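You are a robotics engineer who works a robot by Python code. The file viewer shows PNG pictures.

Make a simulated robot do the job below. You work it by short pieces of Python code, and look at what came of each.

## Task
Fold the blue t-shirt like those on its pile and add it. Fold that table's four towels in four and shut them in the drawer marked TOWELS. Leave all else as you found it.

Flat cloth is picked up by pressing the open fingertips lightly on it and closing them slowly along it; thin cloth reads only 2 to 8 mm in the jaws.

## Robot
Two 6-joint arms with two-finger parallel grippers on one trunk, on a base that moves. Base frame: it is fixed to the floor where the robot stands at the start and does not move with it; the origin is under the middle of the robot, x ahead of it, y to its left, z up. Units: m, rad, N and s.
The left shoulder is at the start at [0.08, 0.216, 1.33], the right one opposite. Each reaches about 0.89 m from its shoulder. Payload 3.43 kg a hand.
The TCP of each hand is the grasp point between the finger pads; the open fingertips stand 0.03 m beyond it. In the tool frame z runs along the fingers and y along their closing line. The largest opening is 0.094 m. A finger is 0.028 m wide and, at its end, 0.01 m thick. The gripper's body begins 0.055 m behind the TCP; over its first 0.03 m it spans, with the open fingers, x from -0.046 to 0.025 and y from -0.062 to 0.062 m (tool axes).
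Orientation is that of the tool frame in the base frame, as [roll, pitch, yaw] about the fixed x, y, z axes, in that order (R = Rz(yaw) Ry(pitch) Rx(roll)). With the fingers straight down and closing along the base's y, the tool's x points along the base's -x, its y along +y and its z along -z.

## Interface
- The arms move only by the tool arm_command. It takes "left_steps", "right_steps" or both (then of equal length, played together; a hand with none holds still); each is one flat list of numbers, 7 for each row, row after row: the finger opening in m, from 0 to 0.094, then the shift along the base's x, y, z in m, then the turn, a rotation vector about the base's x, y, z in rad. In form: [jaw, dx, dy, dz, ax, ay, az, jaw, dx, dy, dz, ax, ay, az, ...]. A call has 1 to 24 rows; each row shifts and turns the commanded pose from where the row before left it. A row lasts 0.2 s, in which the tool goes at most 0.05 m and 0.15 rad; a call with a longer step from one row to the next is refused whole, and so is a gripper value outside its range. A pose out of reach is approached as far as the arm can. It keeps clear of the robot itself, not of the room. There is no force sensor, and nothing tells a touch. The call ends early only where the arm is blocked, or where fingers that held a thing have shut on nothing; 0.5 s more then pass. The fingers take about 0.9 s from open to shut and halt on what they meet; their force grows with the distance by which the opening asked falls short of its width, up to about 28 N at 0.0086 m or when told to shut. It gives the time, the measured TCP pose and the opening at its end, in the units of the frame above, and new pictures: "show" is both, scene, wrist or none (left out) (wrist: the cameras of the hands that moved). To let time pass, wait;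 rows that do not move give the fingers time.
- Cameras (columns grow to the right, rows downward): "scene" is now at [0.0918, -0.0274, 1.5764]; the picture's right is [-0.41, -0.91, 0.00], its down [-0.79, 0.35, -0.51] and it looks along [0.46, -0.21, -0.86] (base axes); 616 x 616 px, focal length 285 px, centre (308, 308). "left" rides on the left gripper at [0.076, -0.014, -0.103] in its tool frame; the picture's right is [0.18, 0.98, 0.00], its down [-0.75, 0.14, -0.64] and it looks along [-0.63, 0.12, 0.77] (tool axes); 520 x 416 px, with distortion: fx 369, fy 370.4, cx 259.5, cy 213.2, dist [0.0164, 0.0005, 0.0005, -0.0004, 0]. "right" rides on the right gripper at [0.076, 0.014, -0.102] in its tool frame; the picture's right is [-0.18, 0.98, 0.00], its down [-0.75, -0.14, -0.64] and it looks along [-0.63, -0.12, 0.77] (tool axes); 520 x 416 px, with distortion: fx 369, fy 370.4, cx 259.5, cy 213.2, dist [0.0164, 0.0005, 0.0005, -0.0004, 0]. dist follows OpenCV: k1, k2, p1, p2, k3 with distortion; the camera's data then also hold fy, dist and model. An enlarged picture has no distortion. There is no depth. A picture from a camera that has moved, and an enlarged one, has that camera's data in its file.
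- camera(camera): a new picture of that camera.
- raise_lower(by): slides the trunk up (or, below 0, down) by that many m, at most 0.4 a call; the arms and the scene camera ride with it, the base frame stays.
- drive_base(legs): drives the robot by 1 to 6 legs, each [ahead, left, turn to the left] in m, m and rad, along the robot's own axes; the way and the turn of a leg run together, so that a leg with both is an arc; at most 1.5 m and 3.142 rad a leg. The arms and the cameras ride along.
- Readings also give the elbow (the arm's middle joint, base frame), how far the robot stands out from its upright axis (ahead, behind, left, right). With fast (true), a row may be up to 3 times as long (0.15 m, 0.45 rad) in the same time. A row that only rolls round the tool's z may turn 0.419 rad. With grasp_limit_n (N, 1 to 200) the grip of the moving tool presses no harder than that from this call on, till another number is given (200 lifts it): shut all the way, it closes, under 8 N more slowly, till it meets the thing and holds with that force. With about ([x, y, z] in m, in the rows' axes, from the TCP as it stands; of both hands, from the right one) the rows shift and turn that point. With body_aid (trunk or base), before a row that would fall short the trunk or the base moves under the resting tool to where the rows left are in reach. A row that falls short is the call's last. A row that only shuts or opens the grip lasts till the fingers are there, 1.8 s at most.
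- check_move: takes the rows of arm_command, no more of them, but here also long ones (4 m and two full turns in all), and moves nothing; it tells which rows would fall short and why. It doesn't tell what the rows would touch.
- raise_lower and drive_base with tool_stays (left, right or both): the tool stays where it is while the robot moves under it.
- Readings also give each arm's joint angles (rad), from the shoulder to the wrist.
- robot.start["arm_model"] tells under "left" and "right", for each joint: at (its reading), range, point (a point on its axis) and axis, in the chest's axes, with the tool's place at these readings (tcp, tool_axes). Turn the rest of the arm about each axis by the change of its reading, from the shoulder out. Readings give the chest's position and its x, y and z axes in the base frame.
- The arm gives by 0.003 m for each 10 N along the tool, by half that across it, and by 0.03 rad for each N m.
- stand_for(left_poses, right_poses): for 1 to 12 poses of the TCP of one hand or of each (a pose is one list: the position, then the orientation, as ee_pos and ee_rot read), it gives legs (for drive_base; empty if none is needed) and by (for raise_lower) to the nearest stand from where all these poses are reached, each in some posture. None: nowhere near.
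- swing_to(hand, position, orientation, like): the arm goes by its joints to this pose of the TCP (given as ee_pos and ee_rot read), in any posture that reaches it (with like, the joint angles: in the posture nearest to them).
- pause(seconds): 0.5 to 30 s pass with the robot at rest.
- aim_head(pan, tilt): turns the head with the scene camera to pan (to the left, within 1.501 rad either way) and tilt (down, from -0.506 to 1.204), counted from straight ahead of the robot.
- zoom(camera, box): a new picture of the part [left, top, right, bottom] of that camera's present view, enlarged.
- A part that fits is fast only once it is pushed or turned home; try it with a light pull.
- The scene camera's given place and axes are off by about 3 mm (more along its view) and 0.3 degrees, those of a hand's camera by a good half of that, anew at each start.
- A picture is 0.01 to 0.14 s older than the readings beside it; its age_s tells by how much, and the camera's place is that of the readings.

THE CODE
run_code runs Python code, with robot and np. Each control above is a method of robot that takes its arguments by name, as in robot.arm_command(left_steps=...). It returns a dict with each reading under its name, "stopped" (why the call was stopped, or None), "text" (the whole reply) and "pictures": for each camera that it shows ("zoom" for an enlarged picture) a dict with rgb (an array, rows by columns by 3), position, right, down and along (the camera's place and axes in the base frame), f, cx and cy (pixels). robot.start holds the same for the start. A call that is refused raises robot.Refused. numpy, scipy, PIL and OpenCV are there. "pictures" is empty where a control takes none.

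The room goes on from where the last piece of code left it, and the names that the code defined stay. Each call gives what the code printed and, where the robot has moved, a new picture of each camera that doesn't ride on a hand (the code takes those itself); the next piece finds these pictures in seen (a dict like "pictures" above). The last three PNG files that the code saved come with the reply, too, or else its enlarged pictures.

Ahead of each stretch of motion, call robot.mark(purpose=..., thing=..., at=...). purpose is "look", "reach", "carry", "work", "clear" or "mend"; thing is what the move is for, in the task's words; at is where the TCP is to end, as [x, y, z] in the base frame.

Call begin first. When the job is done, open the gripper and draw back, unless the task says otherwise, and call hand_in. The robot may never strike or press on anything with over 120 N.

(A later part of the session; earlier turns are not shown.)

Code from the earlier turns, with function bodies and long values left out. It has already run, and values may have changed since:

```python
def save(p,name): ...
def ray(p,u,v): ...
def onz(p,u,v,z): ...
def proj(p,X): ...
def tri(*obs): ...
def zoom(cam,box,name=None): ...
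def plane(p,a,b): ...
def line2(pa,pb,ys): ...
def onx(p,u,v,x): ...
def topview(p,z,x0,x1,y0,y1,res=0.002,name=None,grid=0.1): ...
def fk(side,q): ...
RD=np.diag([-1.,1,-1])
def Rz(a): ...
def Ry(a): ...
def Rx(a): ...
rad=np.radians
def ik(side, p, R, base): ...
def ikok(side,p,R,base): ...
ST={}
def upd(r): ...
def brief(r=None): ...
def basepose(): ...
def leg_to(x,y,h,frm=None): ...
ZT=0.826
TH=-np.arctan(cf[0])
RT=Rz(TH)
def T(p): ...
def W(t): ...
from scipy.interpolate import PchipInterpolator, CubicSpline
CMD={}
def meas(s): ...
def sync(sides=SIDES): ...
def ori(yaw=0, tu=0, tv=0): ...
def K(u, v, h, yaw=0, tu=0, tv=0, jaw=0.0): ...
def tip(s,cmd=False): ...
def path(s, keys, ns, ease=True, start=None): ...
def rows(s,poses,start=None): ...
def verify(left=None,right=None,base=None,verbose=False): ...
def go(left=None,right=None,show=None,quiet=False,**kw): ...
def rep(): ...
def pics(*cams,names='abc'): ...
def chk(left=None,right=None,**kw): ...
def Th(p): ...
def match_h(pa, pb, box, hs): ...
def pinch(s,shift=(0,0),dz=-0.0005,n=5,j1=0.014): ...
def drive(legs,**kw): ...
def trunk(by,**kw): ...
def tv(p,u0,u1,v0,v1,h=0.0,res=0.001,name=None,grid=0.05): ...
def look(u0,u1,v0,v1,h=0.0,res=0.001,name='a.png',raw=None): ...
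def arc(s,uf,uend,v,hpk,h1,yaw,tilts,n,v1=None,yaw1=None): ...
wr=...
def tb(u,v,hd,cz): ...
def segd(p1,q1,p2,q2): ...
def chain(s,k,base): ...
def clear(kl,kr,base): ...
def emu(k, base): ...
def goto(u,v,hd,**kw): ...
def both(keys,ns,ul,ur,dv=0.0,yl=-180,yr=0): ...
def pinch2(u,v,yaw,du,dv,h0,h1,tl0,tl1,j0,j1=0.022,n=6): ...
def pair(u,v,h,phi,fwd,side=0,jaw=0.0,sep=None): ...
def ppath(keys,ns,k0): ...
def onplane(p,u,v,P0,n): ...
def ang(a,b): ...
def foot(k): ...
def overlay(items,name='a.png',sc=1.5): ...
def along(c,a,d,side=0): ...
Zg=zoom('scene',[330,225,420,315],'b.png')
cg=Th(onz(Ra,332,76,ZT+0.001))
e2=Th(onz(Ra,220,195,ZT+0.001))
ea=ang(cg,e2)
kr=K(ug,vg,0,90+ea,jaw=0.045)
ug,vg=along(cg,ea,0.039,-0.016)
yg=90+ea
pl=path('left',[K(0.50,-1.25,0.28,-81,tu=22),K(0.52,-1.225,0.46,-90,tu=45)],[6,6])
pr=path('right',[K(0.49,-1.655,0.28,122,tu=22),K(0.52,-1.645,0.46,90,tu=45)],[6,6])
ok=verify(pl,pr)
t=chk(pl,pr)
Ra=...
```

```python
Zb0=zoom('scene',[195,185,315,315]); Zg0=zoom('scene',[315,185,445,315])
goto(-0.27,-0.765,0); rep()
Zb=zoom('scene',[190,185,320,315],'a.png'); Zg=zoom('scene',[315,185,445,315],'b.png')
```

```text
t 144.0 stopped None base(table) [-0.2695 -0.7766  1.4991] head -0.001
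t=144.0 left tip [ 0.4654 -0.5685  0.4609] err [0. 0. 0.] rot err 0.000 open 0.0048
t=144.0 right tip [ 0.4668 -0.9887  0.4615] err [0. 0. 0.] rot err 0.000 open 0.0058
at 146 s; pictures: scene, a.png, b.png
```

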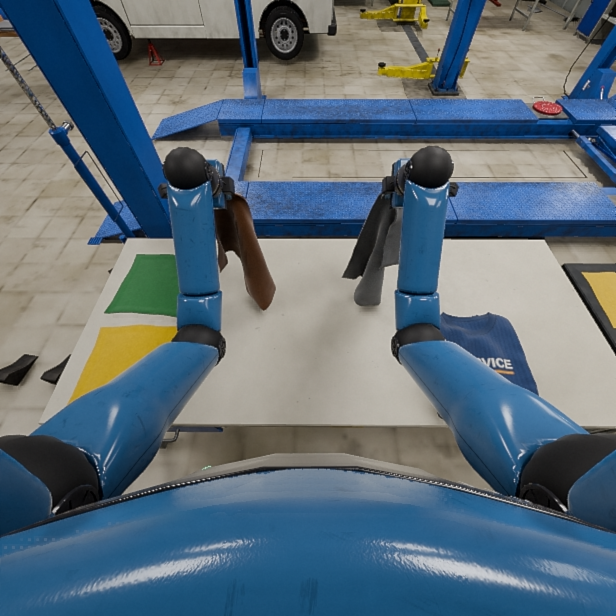

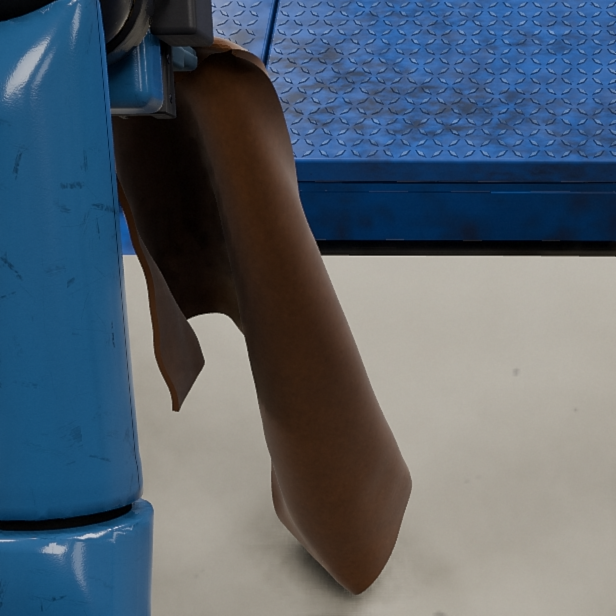

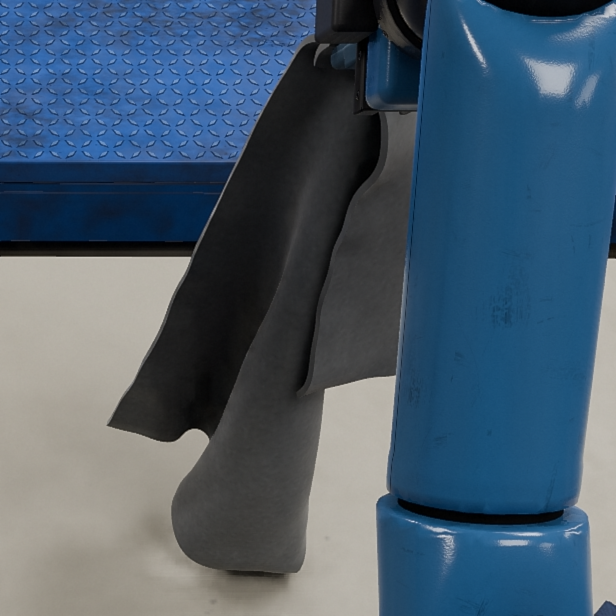

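```python
trunk(-0.08)
def laykeys(v,yaw,j=0.0):
    return [K(0.42,v,0.335,yaw,tu=42),K(0.30,v,0.215,yaw,tu=42),K(0.17,v,0.08,yaw,tu=45),K(0.09,v,0.022,yaw,tu=48)]
pl=path('left',laykeys(-0.55,-90),[3,5,5,4]); pr=path('right',laykeys(-0.99,90),[3,5,5,4])
ok=verify(pl,pr); t=chk(pl,pr)
if ok and 'short' not in t:
    go(pl,pr); La,Ra=wr('c.png'); z=look(-0.05,0.6,-1.2,-0.3,raw='b.png')
```

```text
t 149.8 stopped None chest z 1.4187
left 17 rows, max step 0.043 turn 0.019 | last ok d=0.427 q=[ 0.12 -0.67  2.02  0.17 -0.52 -1.8 ] elz=1.11
right 17 rows, max step 0.043 turn 0.018 | last ok d=0.427 q=[-0.03 -0.67  2.02  0.05 -0.51  1.51] elz=1.11
check: every row is in reach
t=155.0 left tip [ 0.0901 -0.5492  0.0219] err [ 0.0001  0.0007 -0.0001] rot err 0.007 open 0.0048
t=155.0 right tip [ 0.0896 -0.9898  0.0213] err [-0.0003  0.     -0.0006] rot err 0.007 open 0.0058
at 156 s; pictures: scene, c.png, b.png, a.png
```

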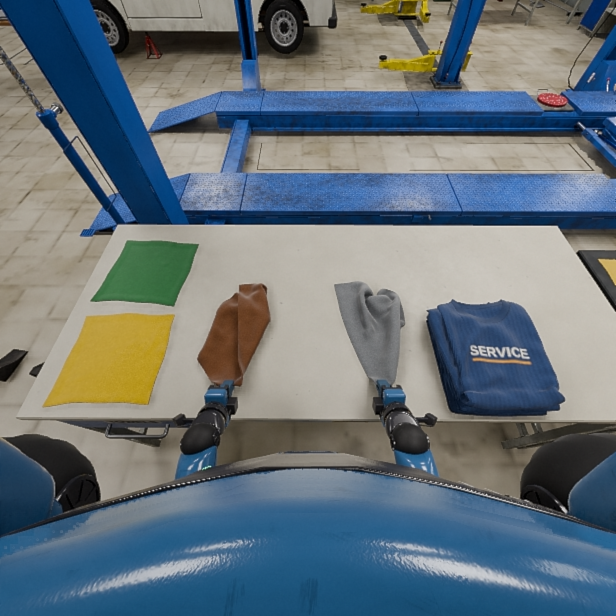

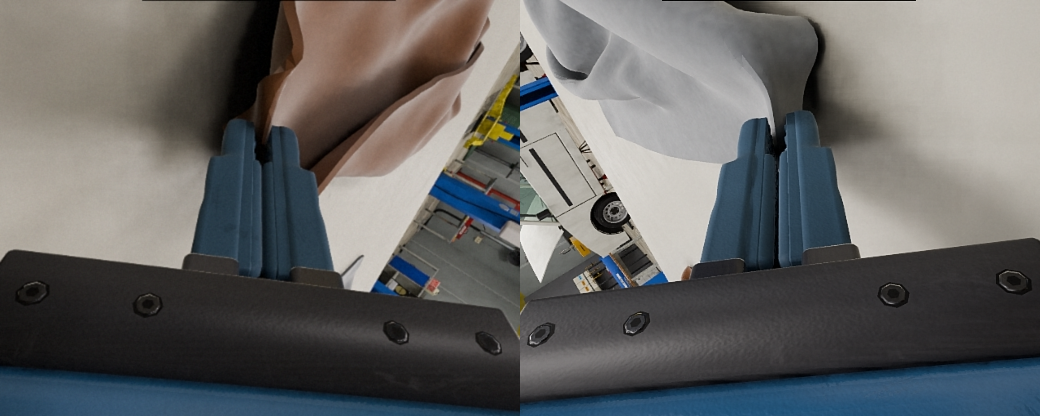

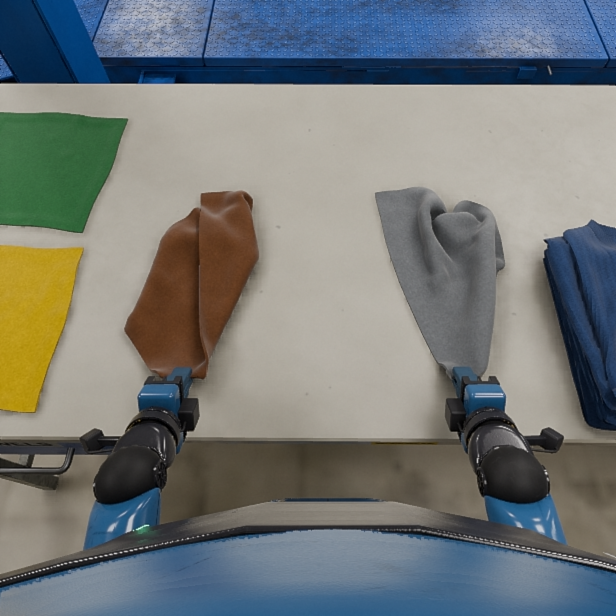

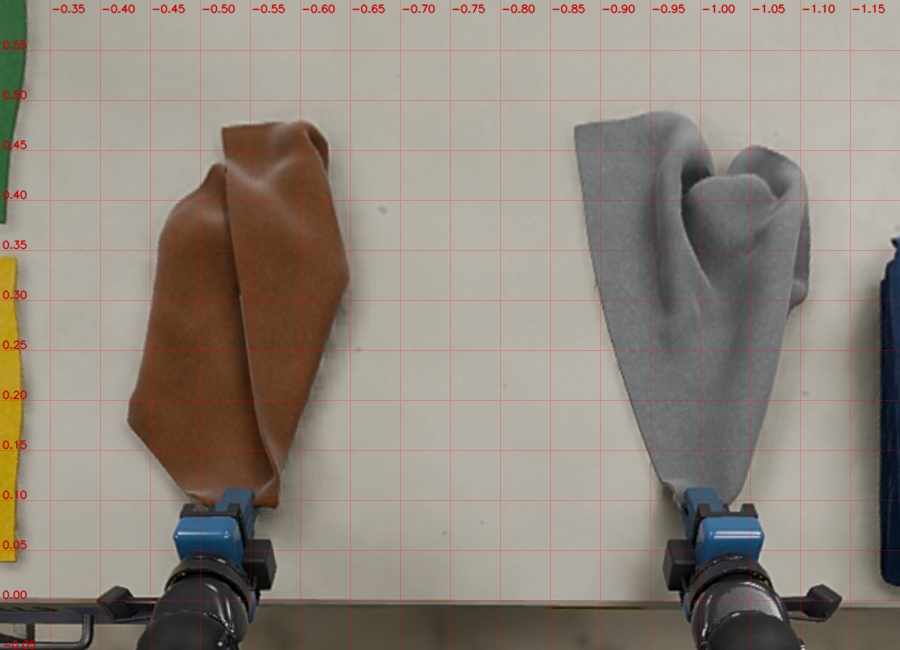

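```python
Zb=zoom('scene',[213,270,283,340],'a.png'); Zg=zoom('scene',[325,268,415,358],'b.png'); Zq=zoom('scene',[415,285,575,425],'c.png')
```

```text
at 156 s; pictures: a.png, b.png, c.png
```

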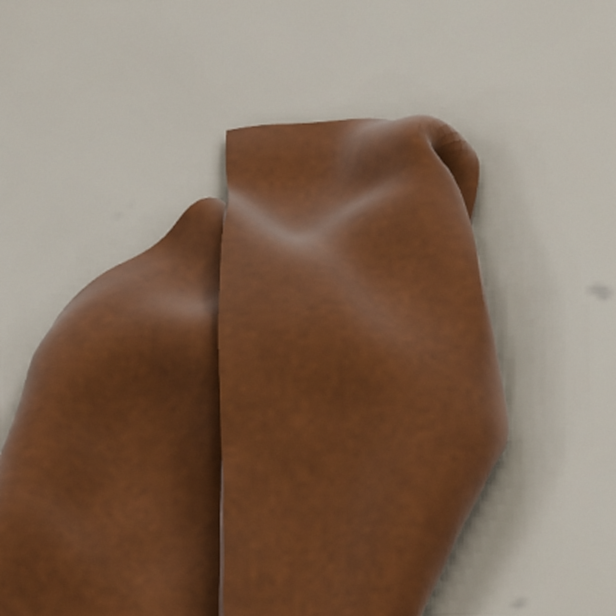

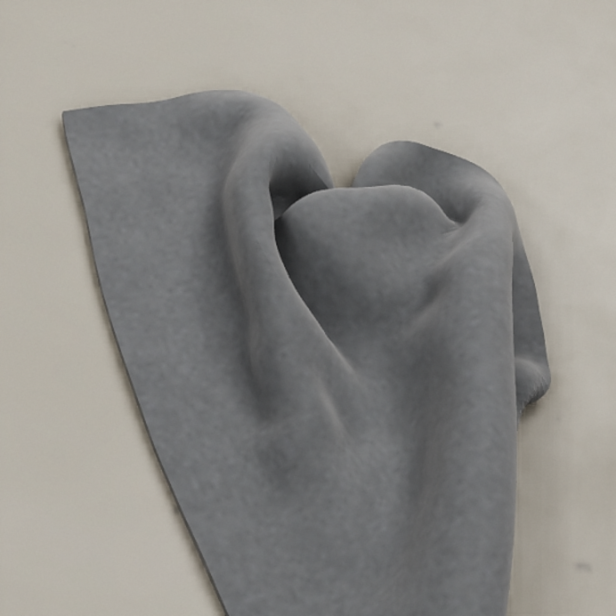

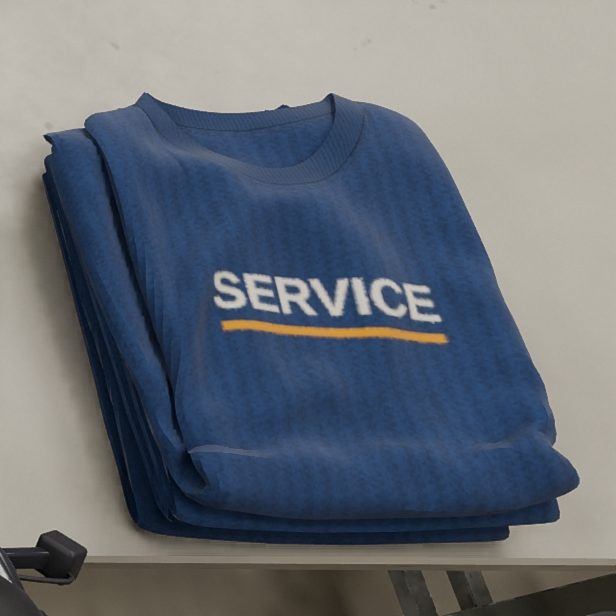

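```python
st=tb(-0.205,-0.75,35,1.4187)
tgt=K(0.452,-0.552,0.075,180,jaw=0.038)
print(ikok('right',*K(0.452,-0.552,-0.003,180)[:2],st),'|',ikok('left',*CMD['left'][:2],st),clear(CMD['left'],tgt,st))
kl=K(0.10,-0.53,0.03,-75,tu=25)
print(ikok('left',*kl[:2],st),clear(kl,tgt,st))
pr=path('right',[K(0.088,-0.99,0.026,90,tu=48,jaw=0.032),K(0.06,-0.99,0.05,90,tu=44,jaw=0.038),K(0.16,-0.99,0.10,110,tu=24,jaw=0.038),emu(tgt,st)],[2,2,5,8])
ok=verify(None,pr); t=chk(None,pr)
chk(path('left',[emu(CMD['left'],st)],[5]),None); chk(path('left',[emu(kl,st)],[5]),None)
```

```text
ok d=0.676 q=[-0.    0.77  0.51  0.   -1.28  2.53] elz=1.18 | ok d=0.451 q=[-0.74 -0.47  1.92 -0.16 -0.63 -1.36] elz=1.08 0.3502977127032081
ok d=0.438 q=[-0.62 -0.25  1.97 -0.   -1.28 -1.3 ] elz=1.06 0.29352102554968057
right 17 rows, max step 0.035 turn 0.104 | last ok d=0.638 q=[-0.    0.67  0.95  0.   -1.62  2.53] elz=1.16
check: every row is in reach
check: every row is in reach
check: every row is in reach
at 156 s; pictures: scene
```

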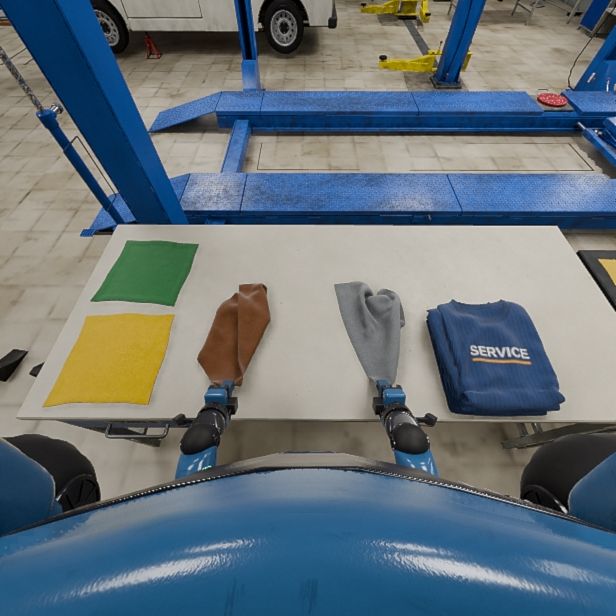

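```python
st=tb(-0.197,-0.725,35,1.4187)
kl=K(0.095,-0.545,0.028,-88,tu=25)
print(ikok('right',*K(0.452,-0.552,-0.003,180)[:2],st),'|',ikok('left',*kl[:2],st),clear(kl,tgt,st))
t0=chk(path('left',[emu(kl,st)],[5]),path('right',[emu(tgt,st)],[5]))
pr=path('right',[K(0.088,-0.99,0.026,90,tu=48,jaw=0.032),K(0.06,-0.99,0.05,90,tu=44,jaw=0.038),K(0.16,-0.99,0.10,110,tu=24,jaw=0.038),emu(tgt,st)],[2,2,5,8])
pl=[CMD['left']]*7+path('left',[kl],[10])
ok=verify(pl,pr); t=chk(pl,pr)
if ok and 'short' not in t+t0:
    robot.mark(purpose='reach',thing='brown towel (second corner)',at=list(K(0.452,-0.552,0)[0]))
    go(pl,pr); goto(-0.197,-0.725,35,tool_stays='left'); rep()
    La,Ra=wr('c.png'); z=look(-0.05,0.6,-1.2,-0.3,raw='b.png')
```

```text
ok d=0.659 q=[ 0.03  0.64  0.76  0.   -1.4   2.56] elz=1.15 | ok d=0.434 q=[-0.78 -0.28  1.99 -0.07 -1.28 -1.36] elz=1.06 0.2725716397176561
check: every row is in reach
left 17 rows, max step 0.002 turn 0.044 | last ok d=0.398 q=[ 0.09 -0.48  2.12  0.04 -1.21 -1.63] elz=1.08
right 17 rows, max step 0.032 turn 0.104 | last ok d=0.620 q=[ 0.03  0.59  1.09  0.   -1.68  2.56] elz=1.14
check: every row is in reach
t=159.5 left tip [ 0.0948 -0.5447  0.028 ] err [-0.0001  0.0003  0.    ] rot err 0.004 open 0.0048
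t=159.5 right tip [ 0.3604 -1.0084  0.0743] err [-0.0001  0.0007 -0.0007] rot err 0.002 open 0.0374
t 165.0 stopped None base(table) [-0.2001 -0.7246  1.4187] head 0.605
t=165.0 left tip [ 0.0932 -0.547   0.0277] err [0. 0. 0.] rot err 0.000 open 0.0048
t=165.0 right tip [ 0.4493 -0.5557  0.0738] err [0. 0. 0.] rot err 0.000 open 0.0374
at 165 s; pictures: scene, c.png, b.png, a.png
```

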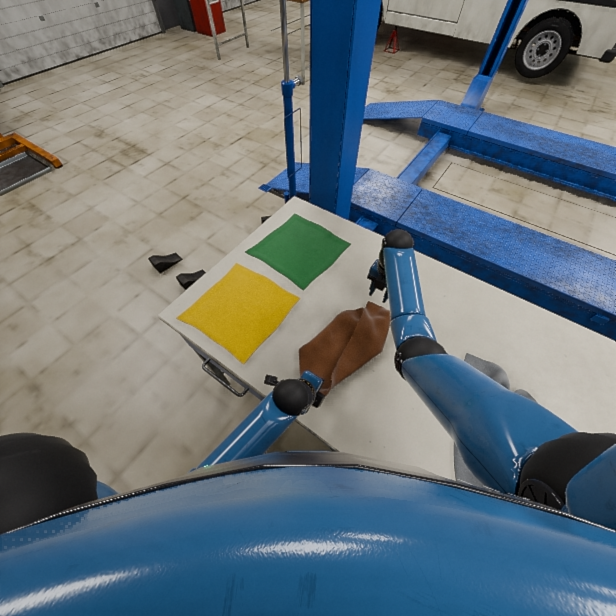

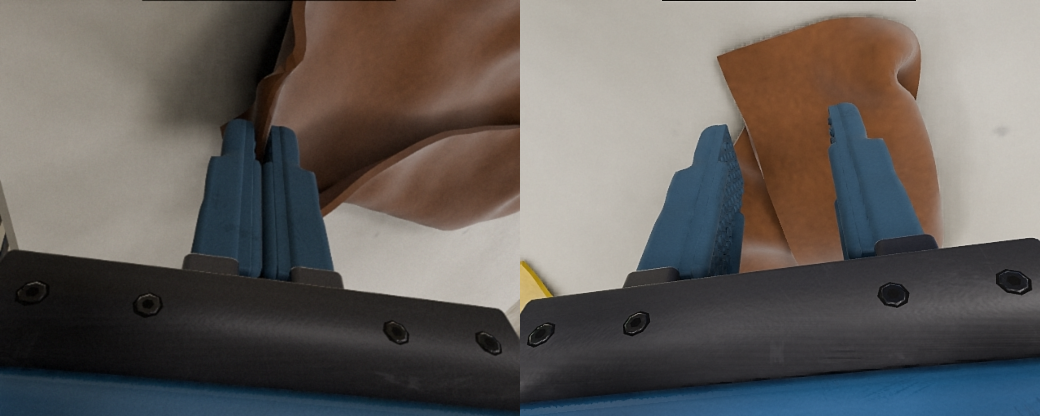

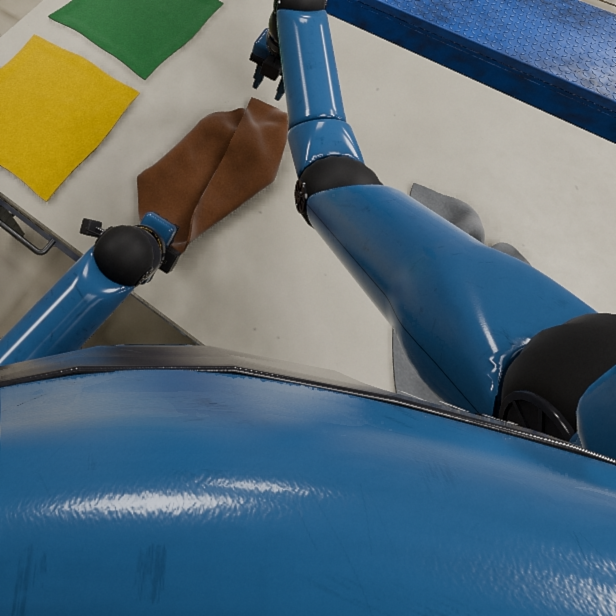

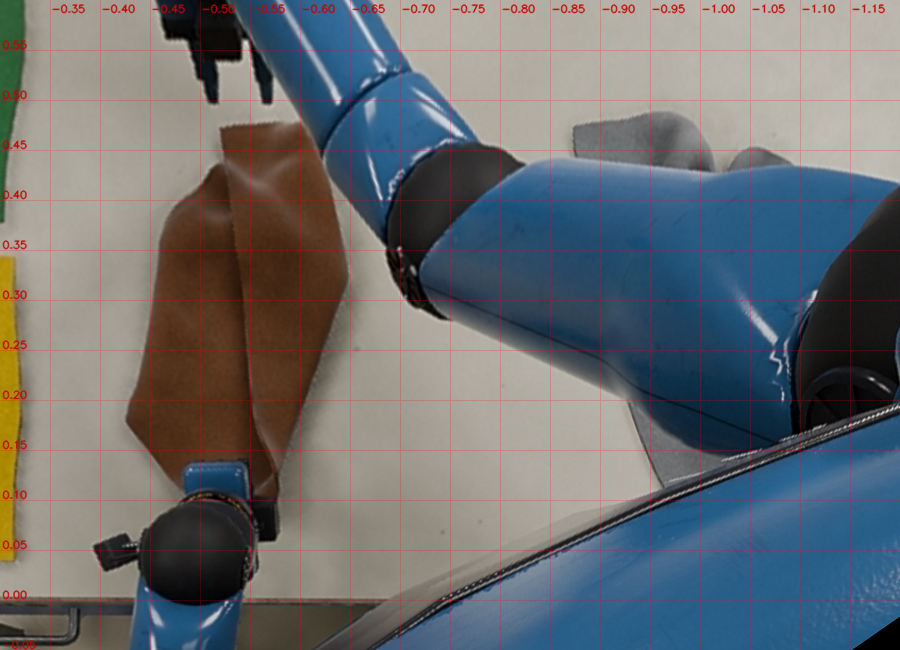

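```python
c=Th(onz(Ra,718-520,56,ZT+0.001)); c2=Th(onz(Ra,748-520,130,ZT+0.004)); c3=Th(onz(Ra,810-520,25,ZT+0.002)); print(c,c2,c3, Th(tri((Ra,718-520,56),(Zb,227,130))[0]))
ur,vr=c[0]-0.0115,c[1]-0.029
kr=K(ur,vr,0,183,jaw=0.034)
overlay([(Ra,[kr]),(Zb,[kr])],sc=1.3)
```

```text
[ 0.4696 -0.5262  0.001 ] [ 0.426  -0.5318  0.004 ] [ 0.4752 -0.5766  0.002 ] [ 0.4696 -0.5243  0.0021]
at 165 s; pictures: a.png
```

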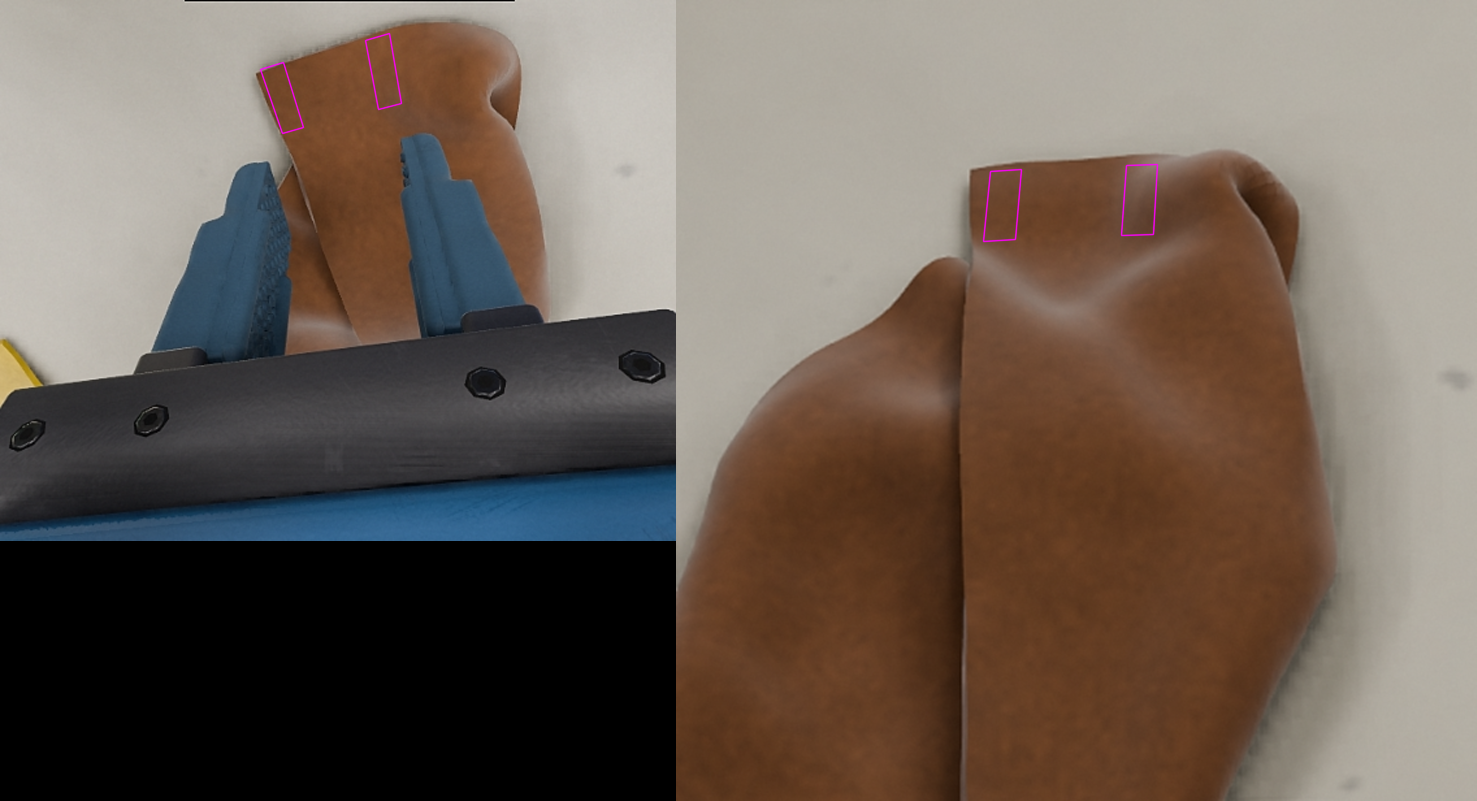

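```python
vr-=0.001
pr=path('right',[K(ur,vr,0.014,183,jaw=0.034),K(ur,vr,-0.0038,183,jaw=0.034)],[3,3])
ok=verify(None,pr); t=chk(None,pr)
if ok and 'short' not in t:
    go(None,pr); pics('right')
    e=meas('right')[0][2]-CMD['right'][0][2]; print(e)
    if 0.0005<e<0.0035:
        go(None,pinch('right',(0,-0.004),dz=0,n=4)); pics('right',names='b')
```

```text
right 6 rows, max step 0.026 turn 0.023 | last ok d=0.665 q=[ 0.04  0.67  0.69  0.   -1.36  2.63] elz=1.16
check: every row is in reach
t=166.4 left tip [ 0.0929 -0.5476  0.028 ] err [-0.0003 -0.0007  0.0003] rot err 0.000 open 0.0048
t=166.4 right tip [ 0.4587 -0.5568 -0.0013] err [ 0.0006 -0.0006  0.0025] rot err 0.004 open 0.0346
0.0024999999999999467
t=173.8 left tip [ 0.0929 -0.5474  0.028 ] err [-0.0003 -0.0005  0.0003] rot err 0.000 open 0.0048
t=173.8 right tip [ 0.459  -0.5598 -0.0013] err [0.0009 0.0003 0.0025] rot err 0.005 open 0.0058
at 174 s; pictures: scene, a.png, b.png
```

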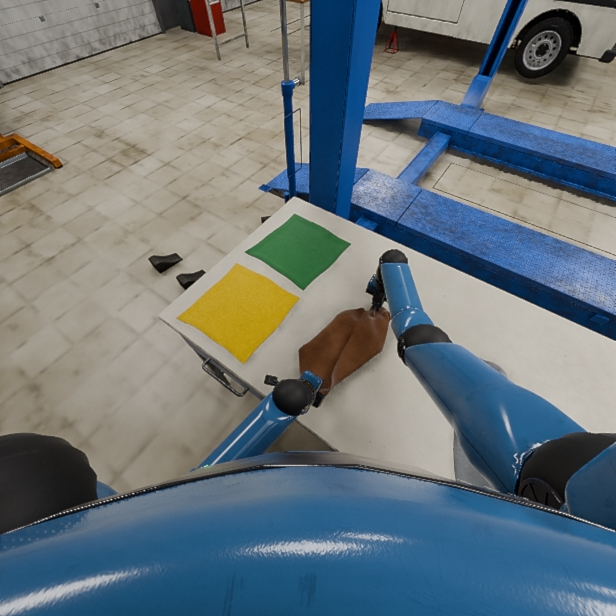

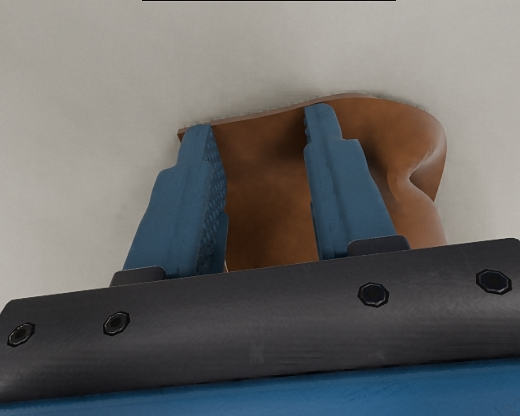

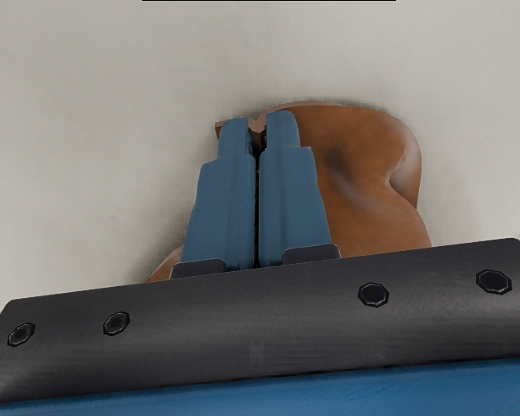

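```python
def KD(u,v,h,yaw,tilt,tdir,jaw=0.0):
    # lean by tilt (deg) toward the table direction tdir (deg from +u)
    R=RT@Rz(rad(tdir))@Ry(-rad(tilt))@Rz(rad(yaw-tdir))@RD
    return (W([u,v,ZT+h])-0.03*R[:,2],R,jaw)
def gpair(u,v,h,phi,sep,yl,yr,tl,tr,tdir,dh=0,jaw=0):
    e=np.array([np.cos(rad(phi)),np.sin(rad(phi))])*sep/2
    return KD(u+e[0],v+e[1],h+dh/2,yl,tl,tdir,jaw),KD(u-e[0],v-e[1],h-dh/2,yr,tr,tdir,jaw)
def gpath(keys,ns):
    L=max(len(k) for k in keys); ks=np.array([list(k)+[0]*(L-len(k)) for k in keys],float); t=np.concatenate([[0],np.cumsum(ns)]); N=int(t[-1])
    w=np.ones(N); w[0]=w[-1]=0.55; tt=np.cumsum(w)/w.sum()*N; tt[-1]=N
    ps=[gpair(*x) for x in PchipInterpolator(t,ks)(tt)]
    return [p[0] for p in ps],[p[1] for p in ps]
def pnow():
    a,b=tip('left',True),tip('right',True); m=(a+b)/2
    return m[0],m[1],m[2],np.degrees(np.arctan2(a[1]-b[1],a[0]-b[0]))%360,np.hypot(*(a-b)[:2]),a[2]-b[2]
u,v,h,ph,sp,dh=pnow(); print(u,v,h,ph,sp,dh)
pl,pr=gpath([(u,v,h,ph,sp,-88,183,25,0,0,dh),(0.31,-0.55,0.14,170,0.358,-75,172,28,14,10,0),(0.36,-0.53,0.31,152,0.358,-58,152,38,32,22,0),(0.39,-0.49,0.46,133,0.362,-47,133,50,50,35,0)],[5,6,6])
ok=verify(pl,pr); t=chk(pl,pr); print(min(clear(x,y,basepose()) for x,y in zip(pl,pr)))
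if ok and 'short' not in t:
    robot.mark(purpose='work',thing='brown towel (spread it)',at=list(pl[-1][0]))
    go(pl,pr); La,Ra=wr('c.png'); Zh=zoom('scene',[170,130,510,470],'b.png')
```

```text
0.2756334274905986 -0.5535775539180792 0.011927453822199674 177.9208194776987 0.3651172256079988 0.03145490764439918
left 17 rows, max step 0.035 turn 0.063 | last ok d=0.379 q=[-0.49  0.63  2.19 -0.41 -1.98 -1.26] elz=1.15
right 17 rows, max step 0.031 turn 0.094 | last ok d=0.401 q=[ 0.27  0.66  2.11 -0.22 -1.91  1.82] elz=1.15
check: every row is in reach
0.24117568939223114
t=177.7 left tip [ 0.2671 -0.3576  0.4607] err [ 0.0006 -0.0001  0.0006] rot err 0.003 open 0.0048
t=177.7 right tip [ 0.5138 -0.6229  0.4601] err [ 0.0004 -0.0004  0.0002] rot err 0.004 open 0.0054
at 180 s; pictures: scene, c.png, b.png
```

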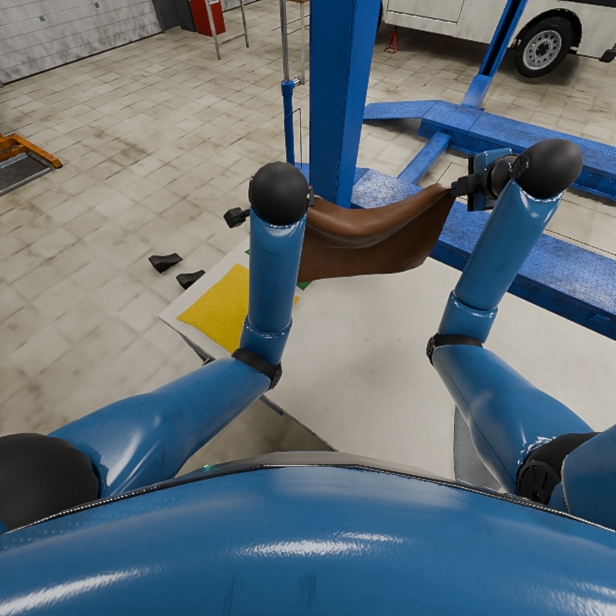

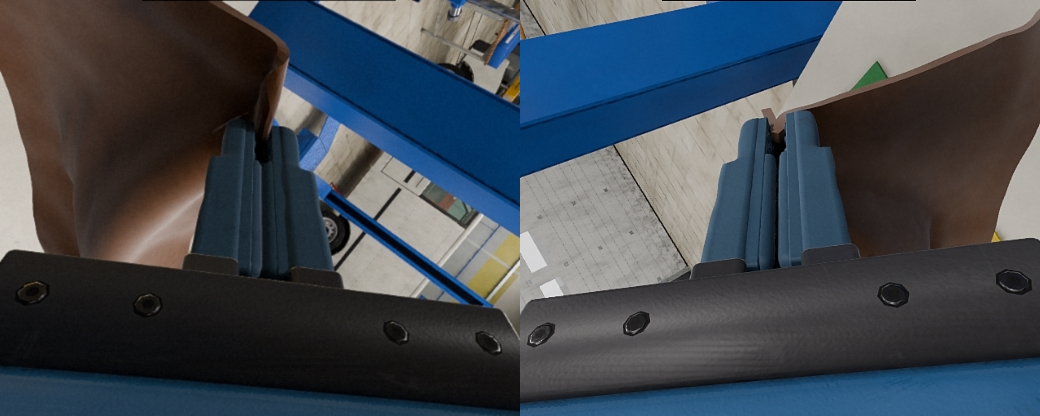

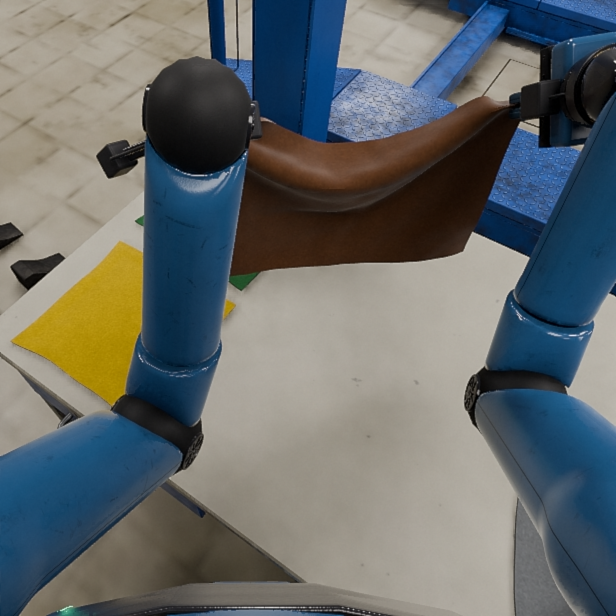

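```python
def hangpts(p,pix,off=0.0):
    a,b=W(tip('left')+[0,0,ZT]),W(tip('right')+[0,0,ZT]); e=(a-b); e[2]=0; e/=np.linalg.norm(e); n=np.array([e[1],-e[0],0])
    return np.array([Th(onplane(p,u,v,a+off*n,n)) for u,v in pix])
for off in(0,0.02,0.04): print(hangpts(Zh,[(463,253),(350,263),(235,274),(340,142)],off))
Zh0=Zh
goto(-0.36,-0.505,0); rep()
Zh=zoom('scene',[220,130,520,430],'b.png'); La,Ra=wr('c.png')
```

```text
[[ 0.5311 -0.6415  0.1949]
 [ 0.4016 -0.5022  0.2025]
 [ 0.2763 -0.3675  0.2079]
 [ 0.3663 -0.4643  0.4388]]
[[ 0.5574 -0.6404  0.1687]
 [ 0.4226 -0.4955  0.1766]
 [ 0.2922 -0.3553  0.1822]
 [ 0.3859 -0.456   0.4225]]
[[ 0.5837 -0.6393  0.1425]
 [ 0.4437 -0.4887  0.1508]
 [ 0.3082 -0.3431  0.1565]
 [ 0.4055 -0.4477  0.4061]]
t 184.0 stopped None base(table) [-0.3617 -0.5037  1.4188] head 0.014
t=184.0 left tip [ 0.2304 -0.4587  0.4603] err [0. 0. 0.] rot err 0.000 open 0.0048
t=184.0 right tip [ 0.2882 -0.8157  0.4605] err [0. 0. 0.] rot err 0.000 open 0.0054
at 186 s; pictures: scene, b.png, c.png
```

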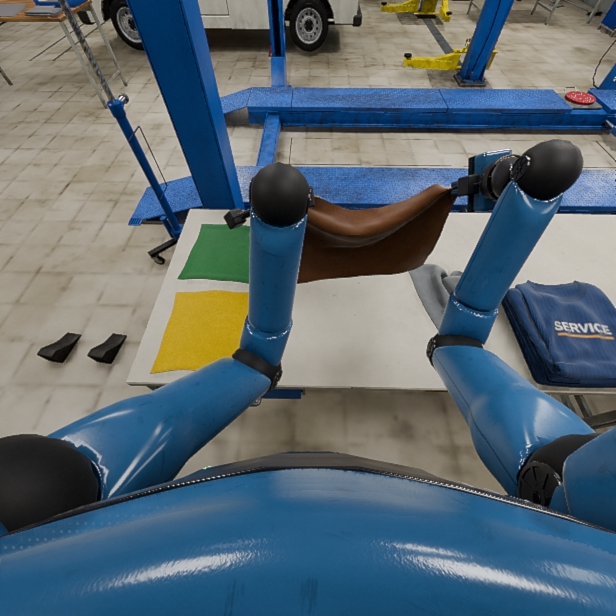

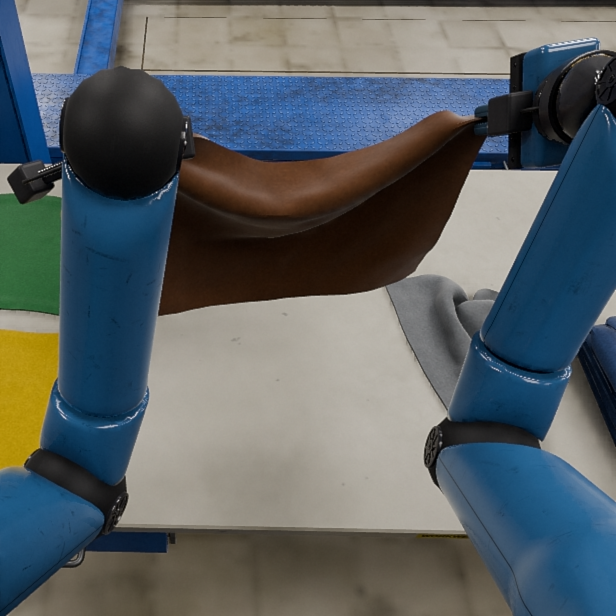

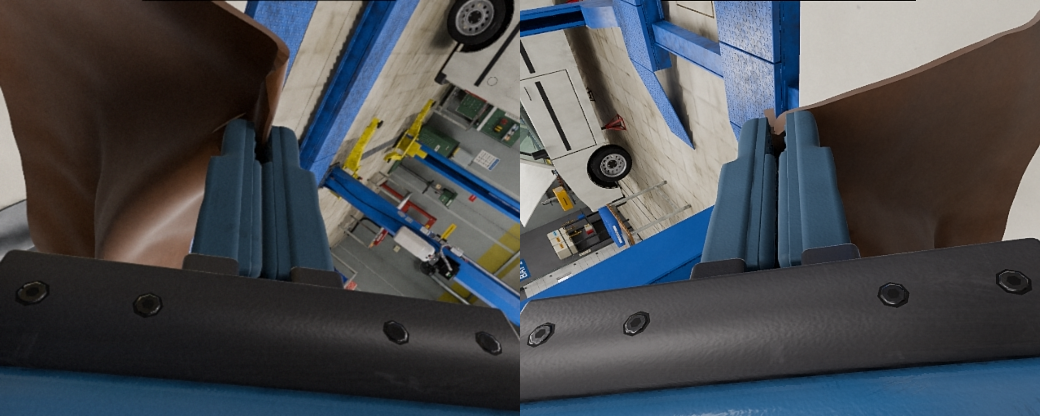

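```python
u,v,h,ph,sp,dh=pnow(); print(u,v,h,ph,sp,dh)
from math import degrees
hd=degrees(basepose()[2]-TH)
k0=(u,v,h,ph,sp,-47-34.66+hd,133-34.66+hd,50,50,35-34.66+hd,0)
pl,pr=gpath([k0,(0.285,-0.60,0.31,90,0.385,-90,90,40,40,0,0),(0.19,-0.597,0.215,90,0.385,-90,90,36,36,0,0),(0.08,-0.595,0.12,90,0.385,-90,90,30,30,0,0),(0.015,-0.595,0.07,90,0.385,-90,90,25,25,0,0)],[5,4,4,3])
ok=verify(pl,pr); t=chk(pl,pr)
if ok and 'short' not in t:
    go(pl,pr); La,Ra=wr('c.png'); z=look(-0.05,0.55,-1.0,-0.25,raw='b.png')
```

```text
0.25931088803328506 -0.6371854237666632 0.46038352941771477 99.20765890405555 0.36169795436609564 -0.0002042058618061393
left 16 rows, max step 0.041 turn 0.064 | last ok d=0.387 q=[-0.54 -0.34  2.16 -0.21 -1.44 -1.06] elz=1.06
right 16 rows, max step 0.040 turn 0.064 | last ok d=0.372 q=[ 0.36 -0.41  2.21 -0.14 -1.39  1.91] elz=1.07
check: every row is in reach
t=192.8 left tip [ 0.0155 -0.4036  0.0701] err [ 0.0004 -0.0011  0.0001] rot err 0.004 open 0.0048
t=192.8 right tip [ 0.0149 -0.7888  0.0697] err [-0.0001 -0.0014 -0.0003] rot err 0.004 open 0.0054
at 193 s; pictures: scene, c.png, b.png, a.png
```

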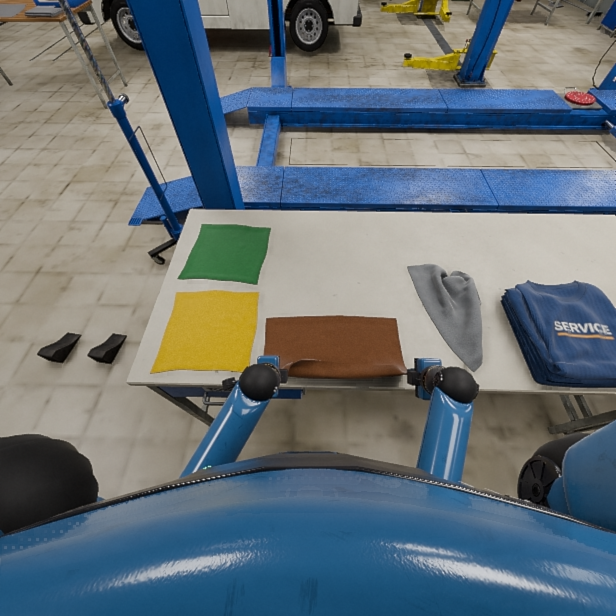

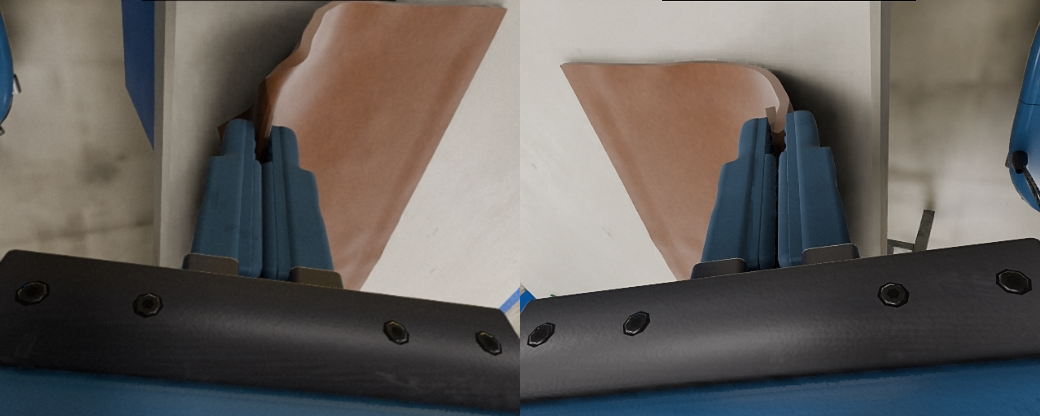

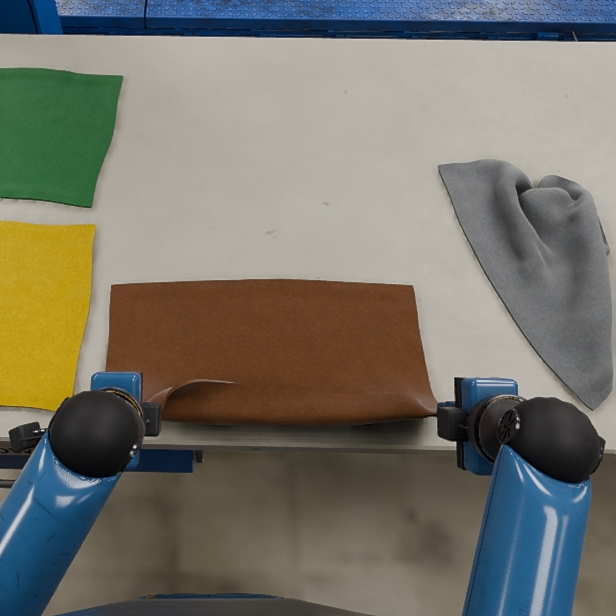

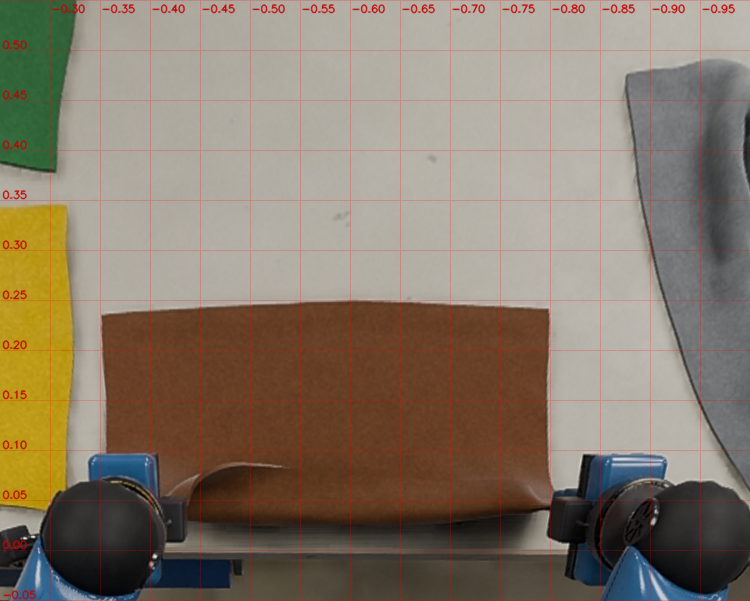

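```python
print(Th(onz(La,506,8,ZT)),Th(onz(Ra,561-520,65,ZT)))
u,v,h,ph,sp,dh=pnow()
pl,pr=gpath([(u,v,h,ph,sp,-90,90,25,25,0),(0.055,v,0.097,90,sp,-90,90,20,20,0),(0.11,v,0.094,90,sp,-90,90,9,9,0),(0.16,v,0.06,90,sp,-90,90,-6,-6,0),(0.19,v,0.017,90,sp,-90,90,-18,-18,0)],[3,3,3,3])
ok=verify(pl,pr); t=chk(pl,pr)
if ok and 'short' not in t:
    robot.mark(purpose='work',thing='brown towel (first fold)',at=list(pl[-1][0]))
    go(pl,pr); La,Ra=wr('c.png'); z=look(-0.05,0.4,-0.9,-0.25,raw='b.png')
```

```text
[ 0.2277 -0.353   0.    ] [ 0.2292 -0.8017  0.    ]
left 12 rows, max step 0.026 turn 0.100 | last ok d=0.661 q=[-0.22  0.66  0.74  0.06 -1.71 -1.37] elz=1.16
right 12 rows, max step 0.026 turn 0.100 | last ok d=0.650 q=[ 0.14  0.6   0.85  0.04 -1.76  1.7 ] elz=1.14
check: every row is in reach
t=196.2 left tip [ 0.1897 -0.4043  0.0166] err [-0.0004 -0.0018 -0.0004] rot err 0.003 open 0.0048
t=196.2 right tip [ 0.1899 -0.7887  0.0173] err [-0.     -0.0012  0.0003] rot err 0.002 open 0.0054
at 196 s; pictures: scene, c.png, b.png, a.png
```

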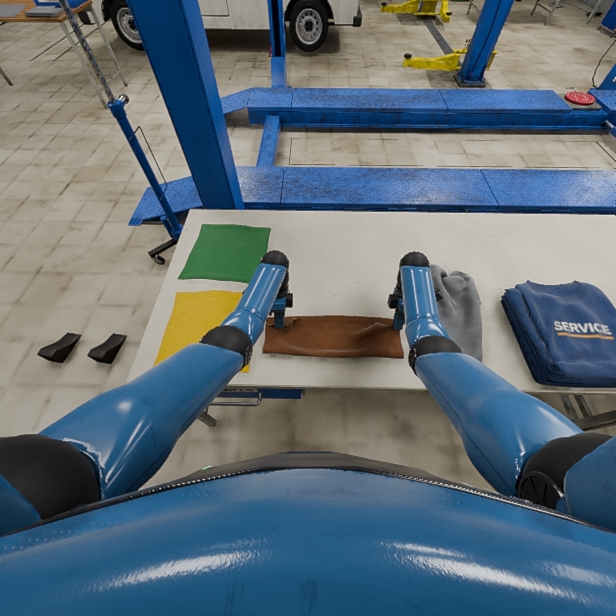

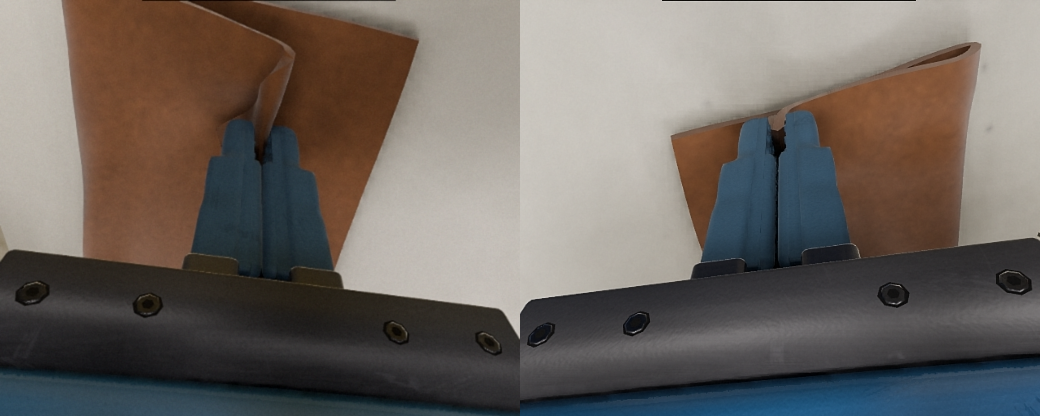

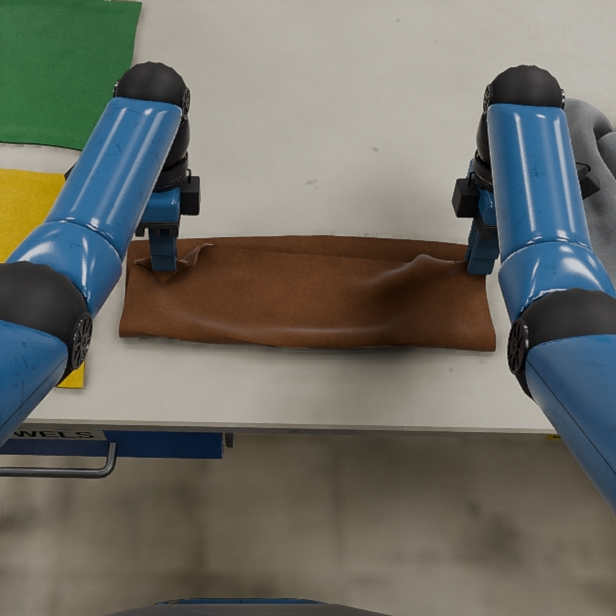

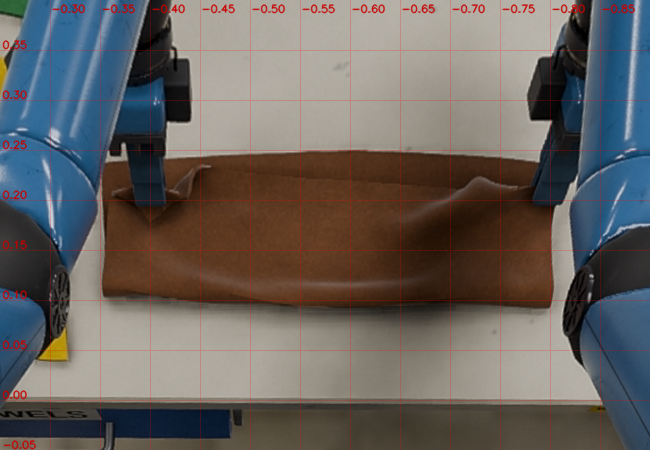

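```python
u,v,h,ph,sp,dh=pnow()
pl,pr=gpath([(u,v,h,ph,sp,-90,90,-18,-18,0,0,0),(u+0.006,v,0.018,90,sp,-90,90,-16,-16,0,0,0.03),(u+0.025,v,0.022,90,sp,-90,90,-11,-11,0,0,0.045),(u+0.05,v,0.07,90,sp,-90,90,0,0,0,0,0.045)],[2,3,3])
ok=verify(pl,pr); t=chk(pl,pr)
if ok and 'short' not in t:
    robot.mark(purpose='clear',thing='brown towel',at=list(pl[-1][0]))
    go(pl,pr); La,Ra=wr('c.png'); z=look(-0.05,0.4,-0.9,-0.25,raw='b.png')
```

```text
left 8 rows, max step 0.023 turn 0.078 | last ok d=0.610 q=[-0.23  0.54  1.16 -0.   -1.7  -1.36] elz=1.13
right 8 rows, max step 0.023 turn 0.078 | last ok d=0.598 q=[ 0.14  0.5   1.23 -0.   -1.73  1.7 ] elz=1.12
check: every row is in reach
t=198.2 left tip [ 0.2404 -0.4041  0.0702] err [ 0.0004 -0.0016  0.0002] rot err 0.000 open 0.0458
t=198.2 right tip [ 0.2398 -0.7884  0.0697] err [-0.0003 -0.001  -0.0003] rot err 0.003 open 0.0461
at 198 s; pictures: scene, c.png, b.png, a.png
```

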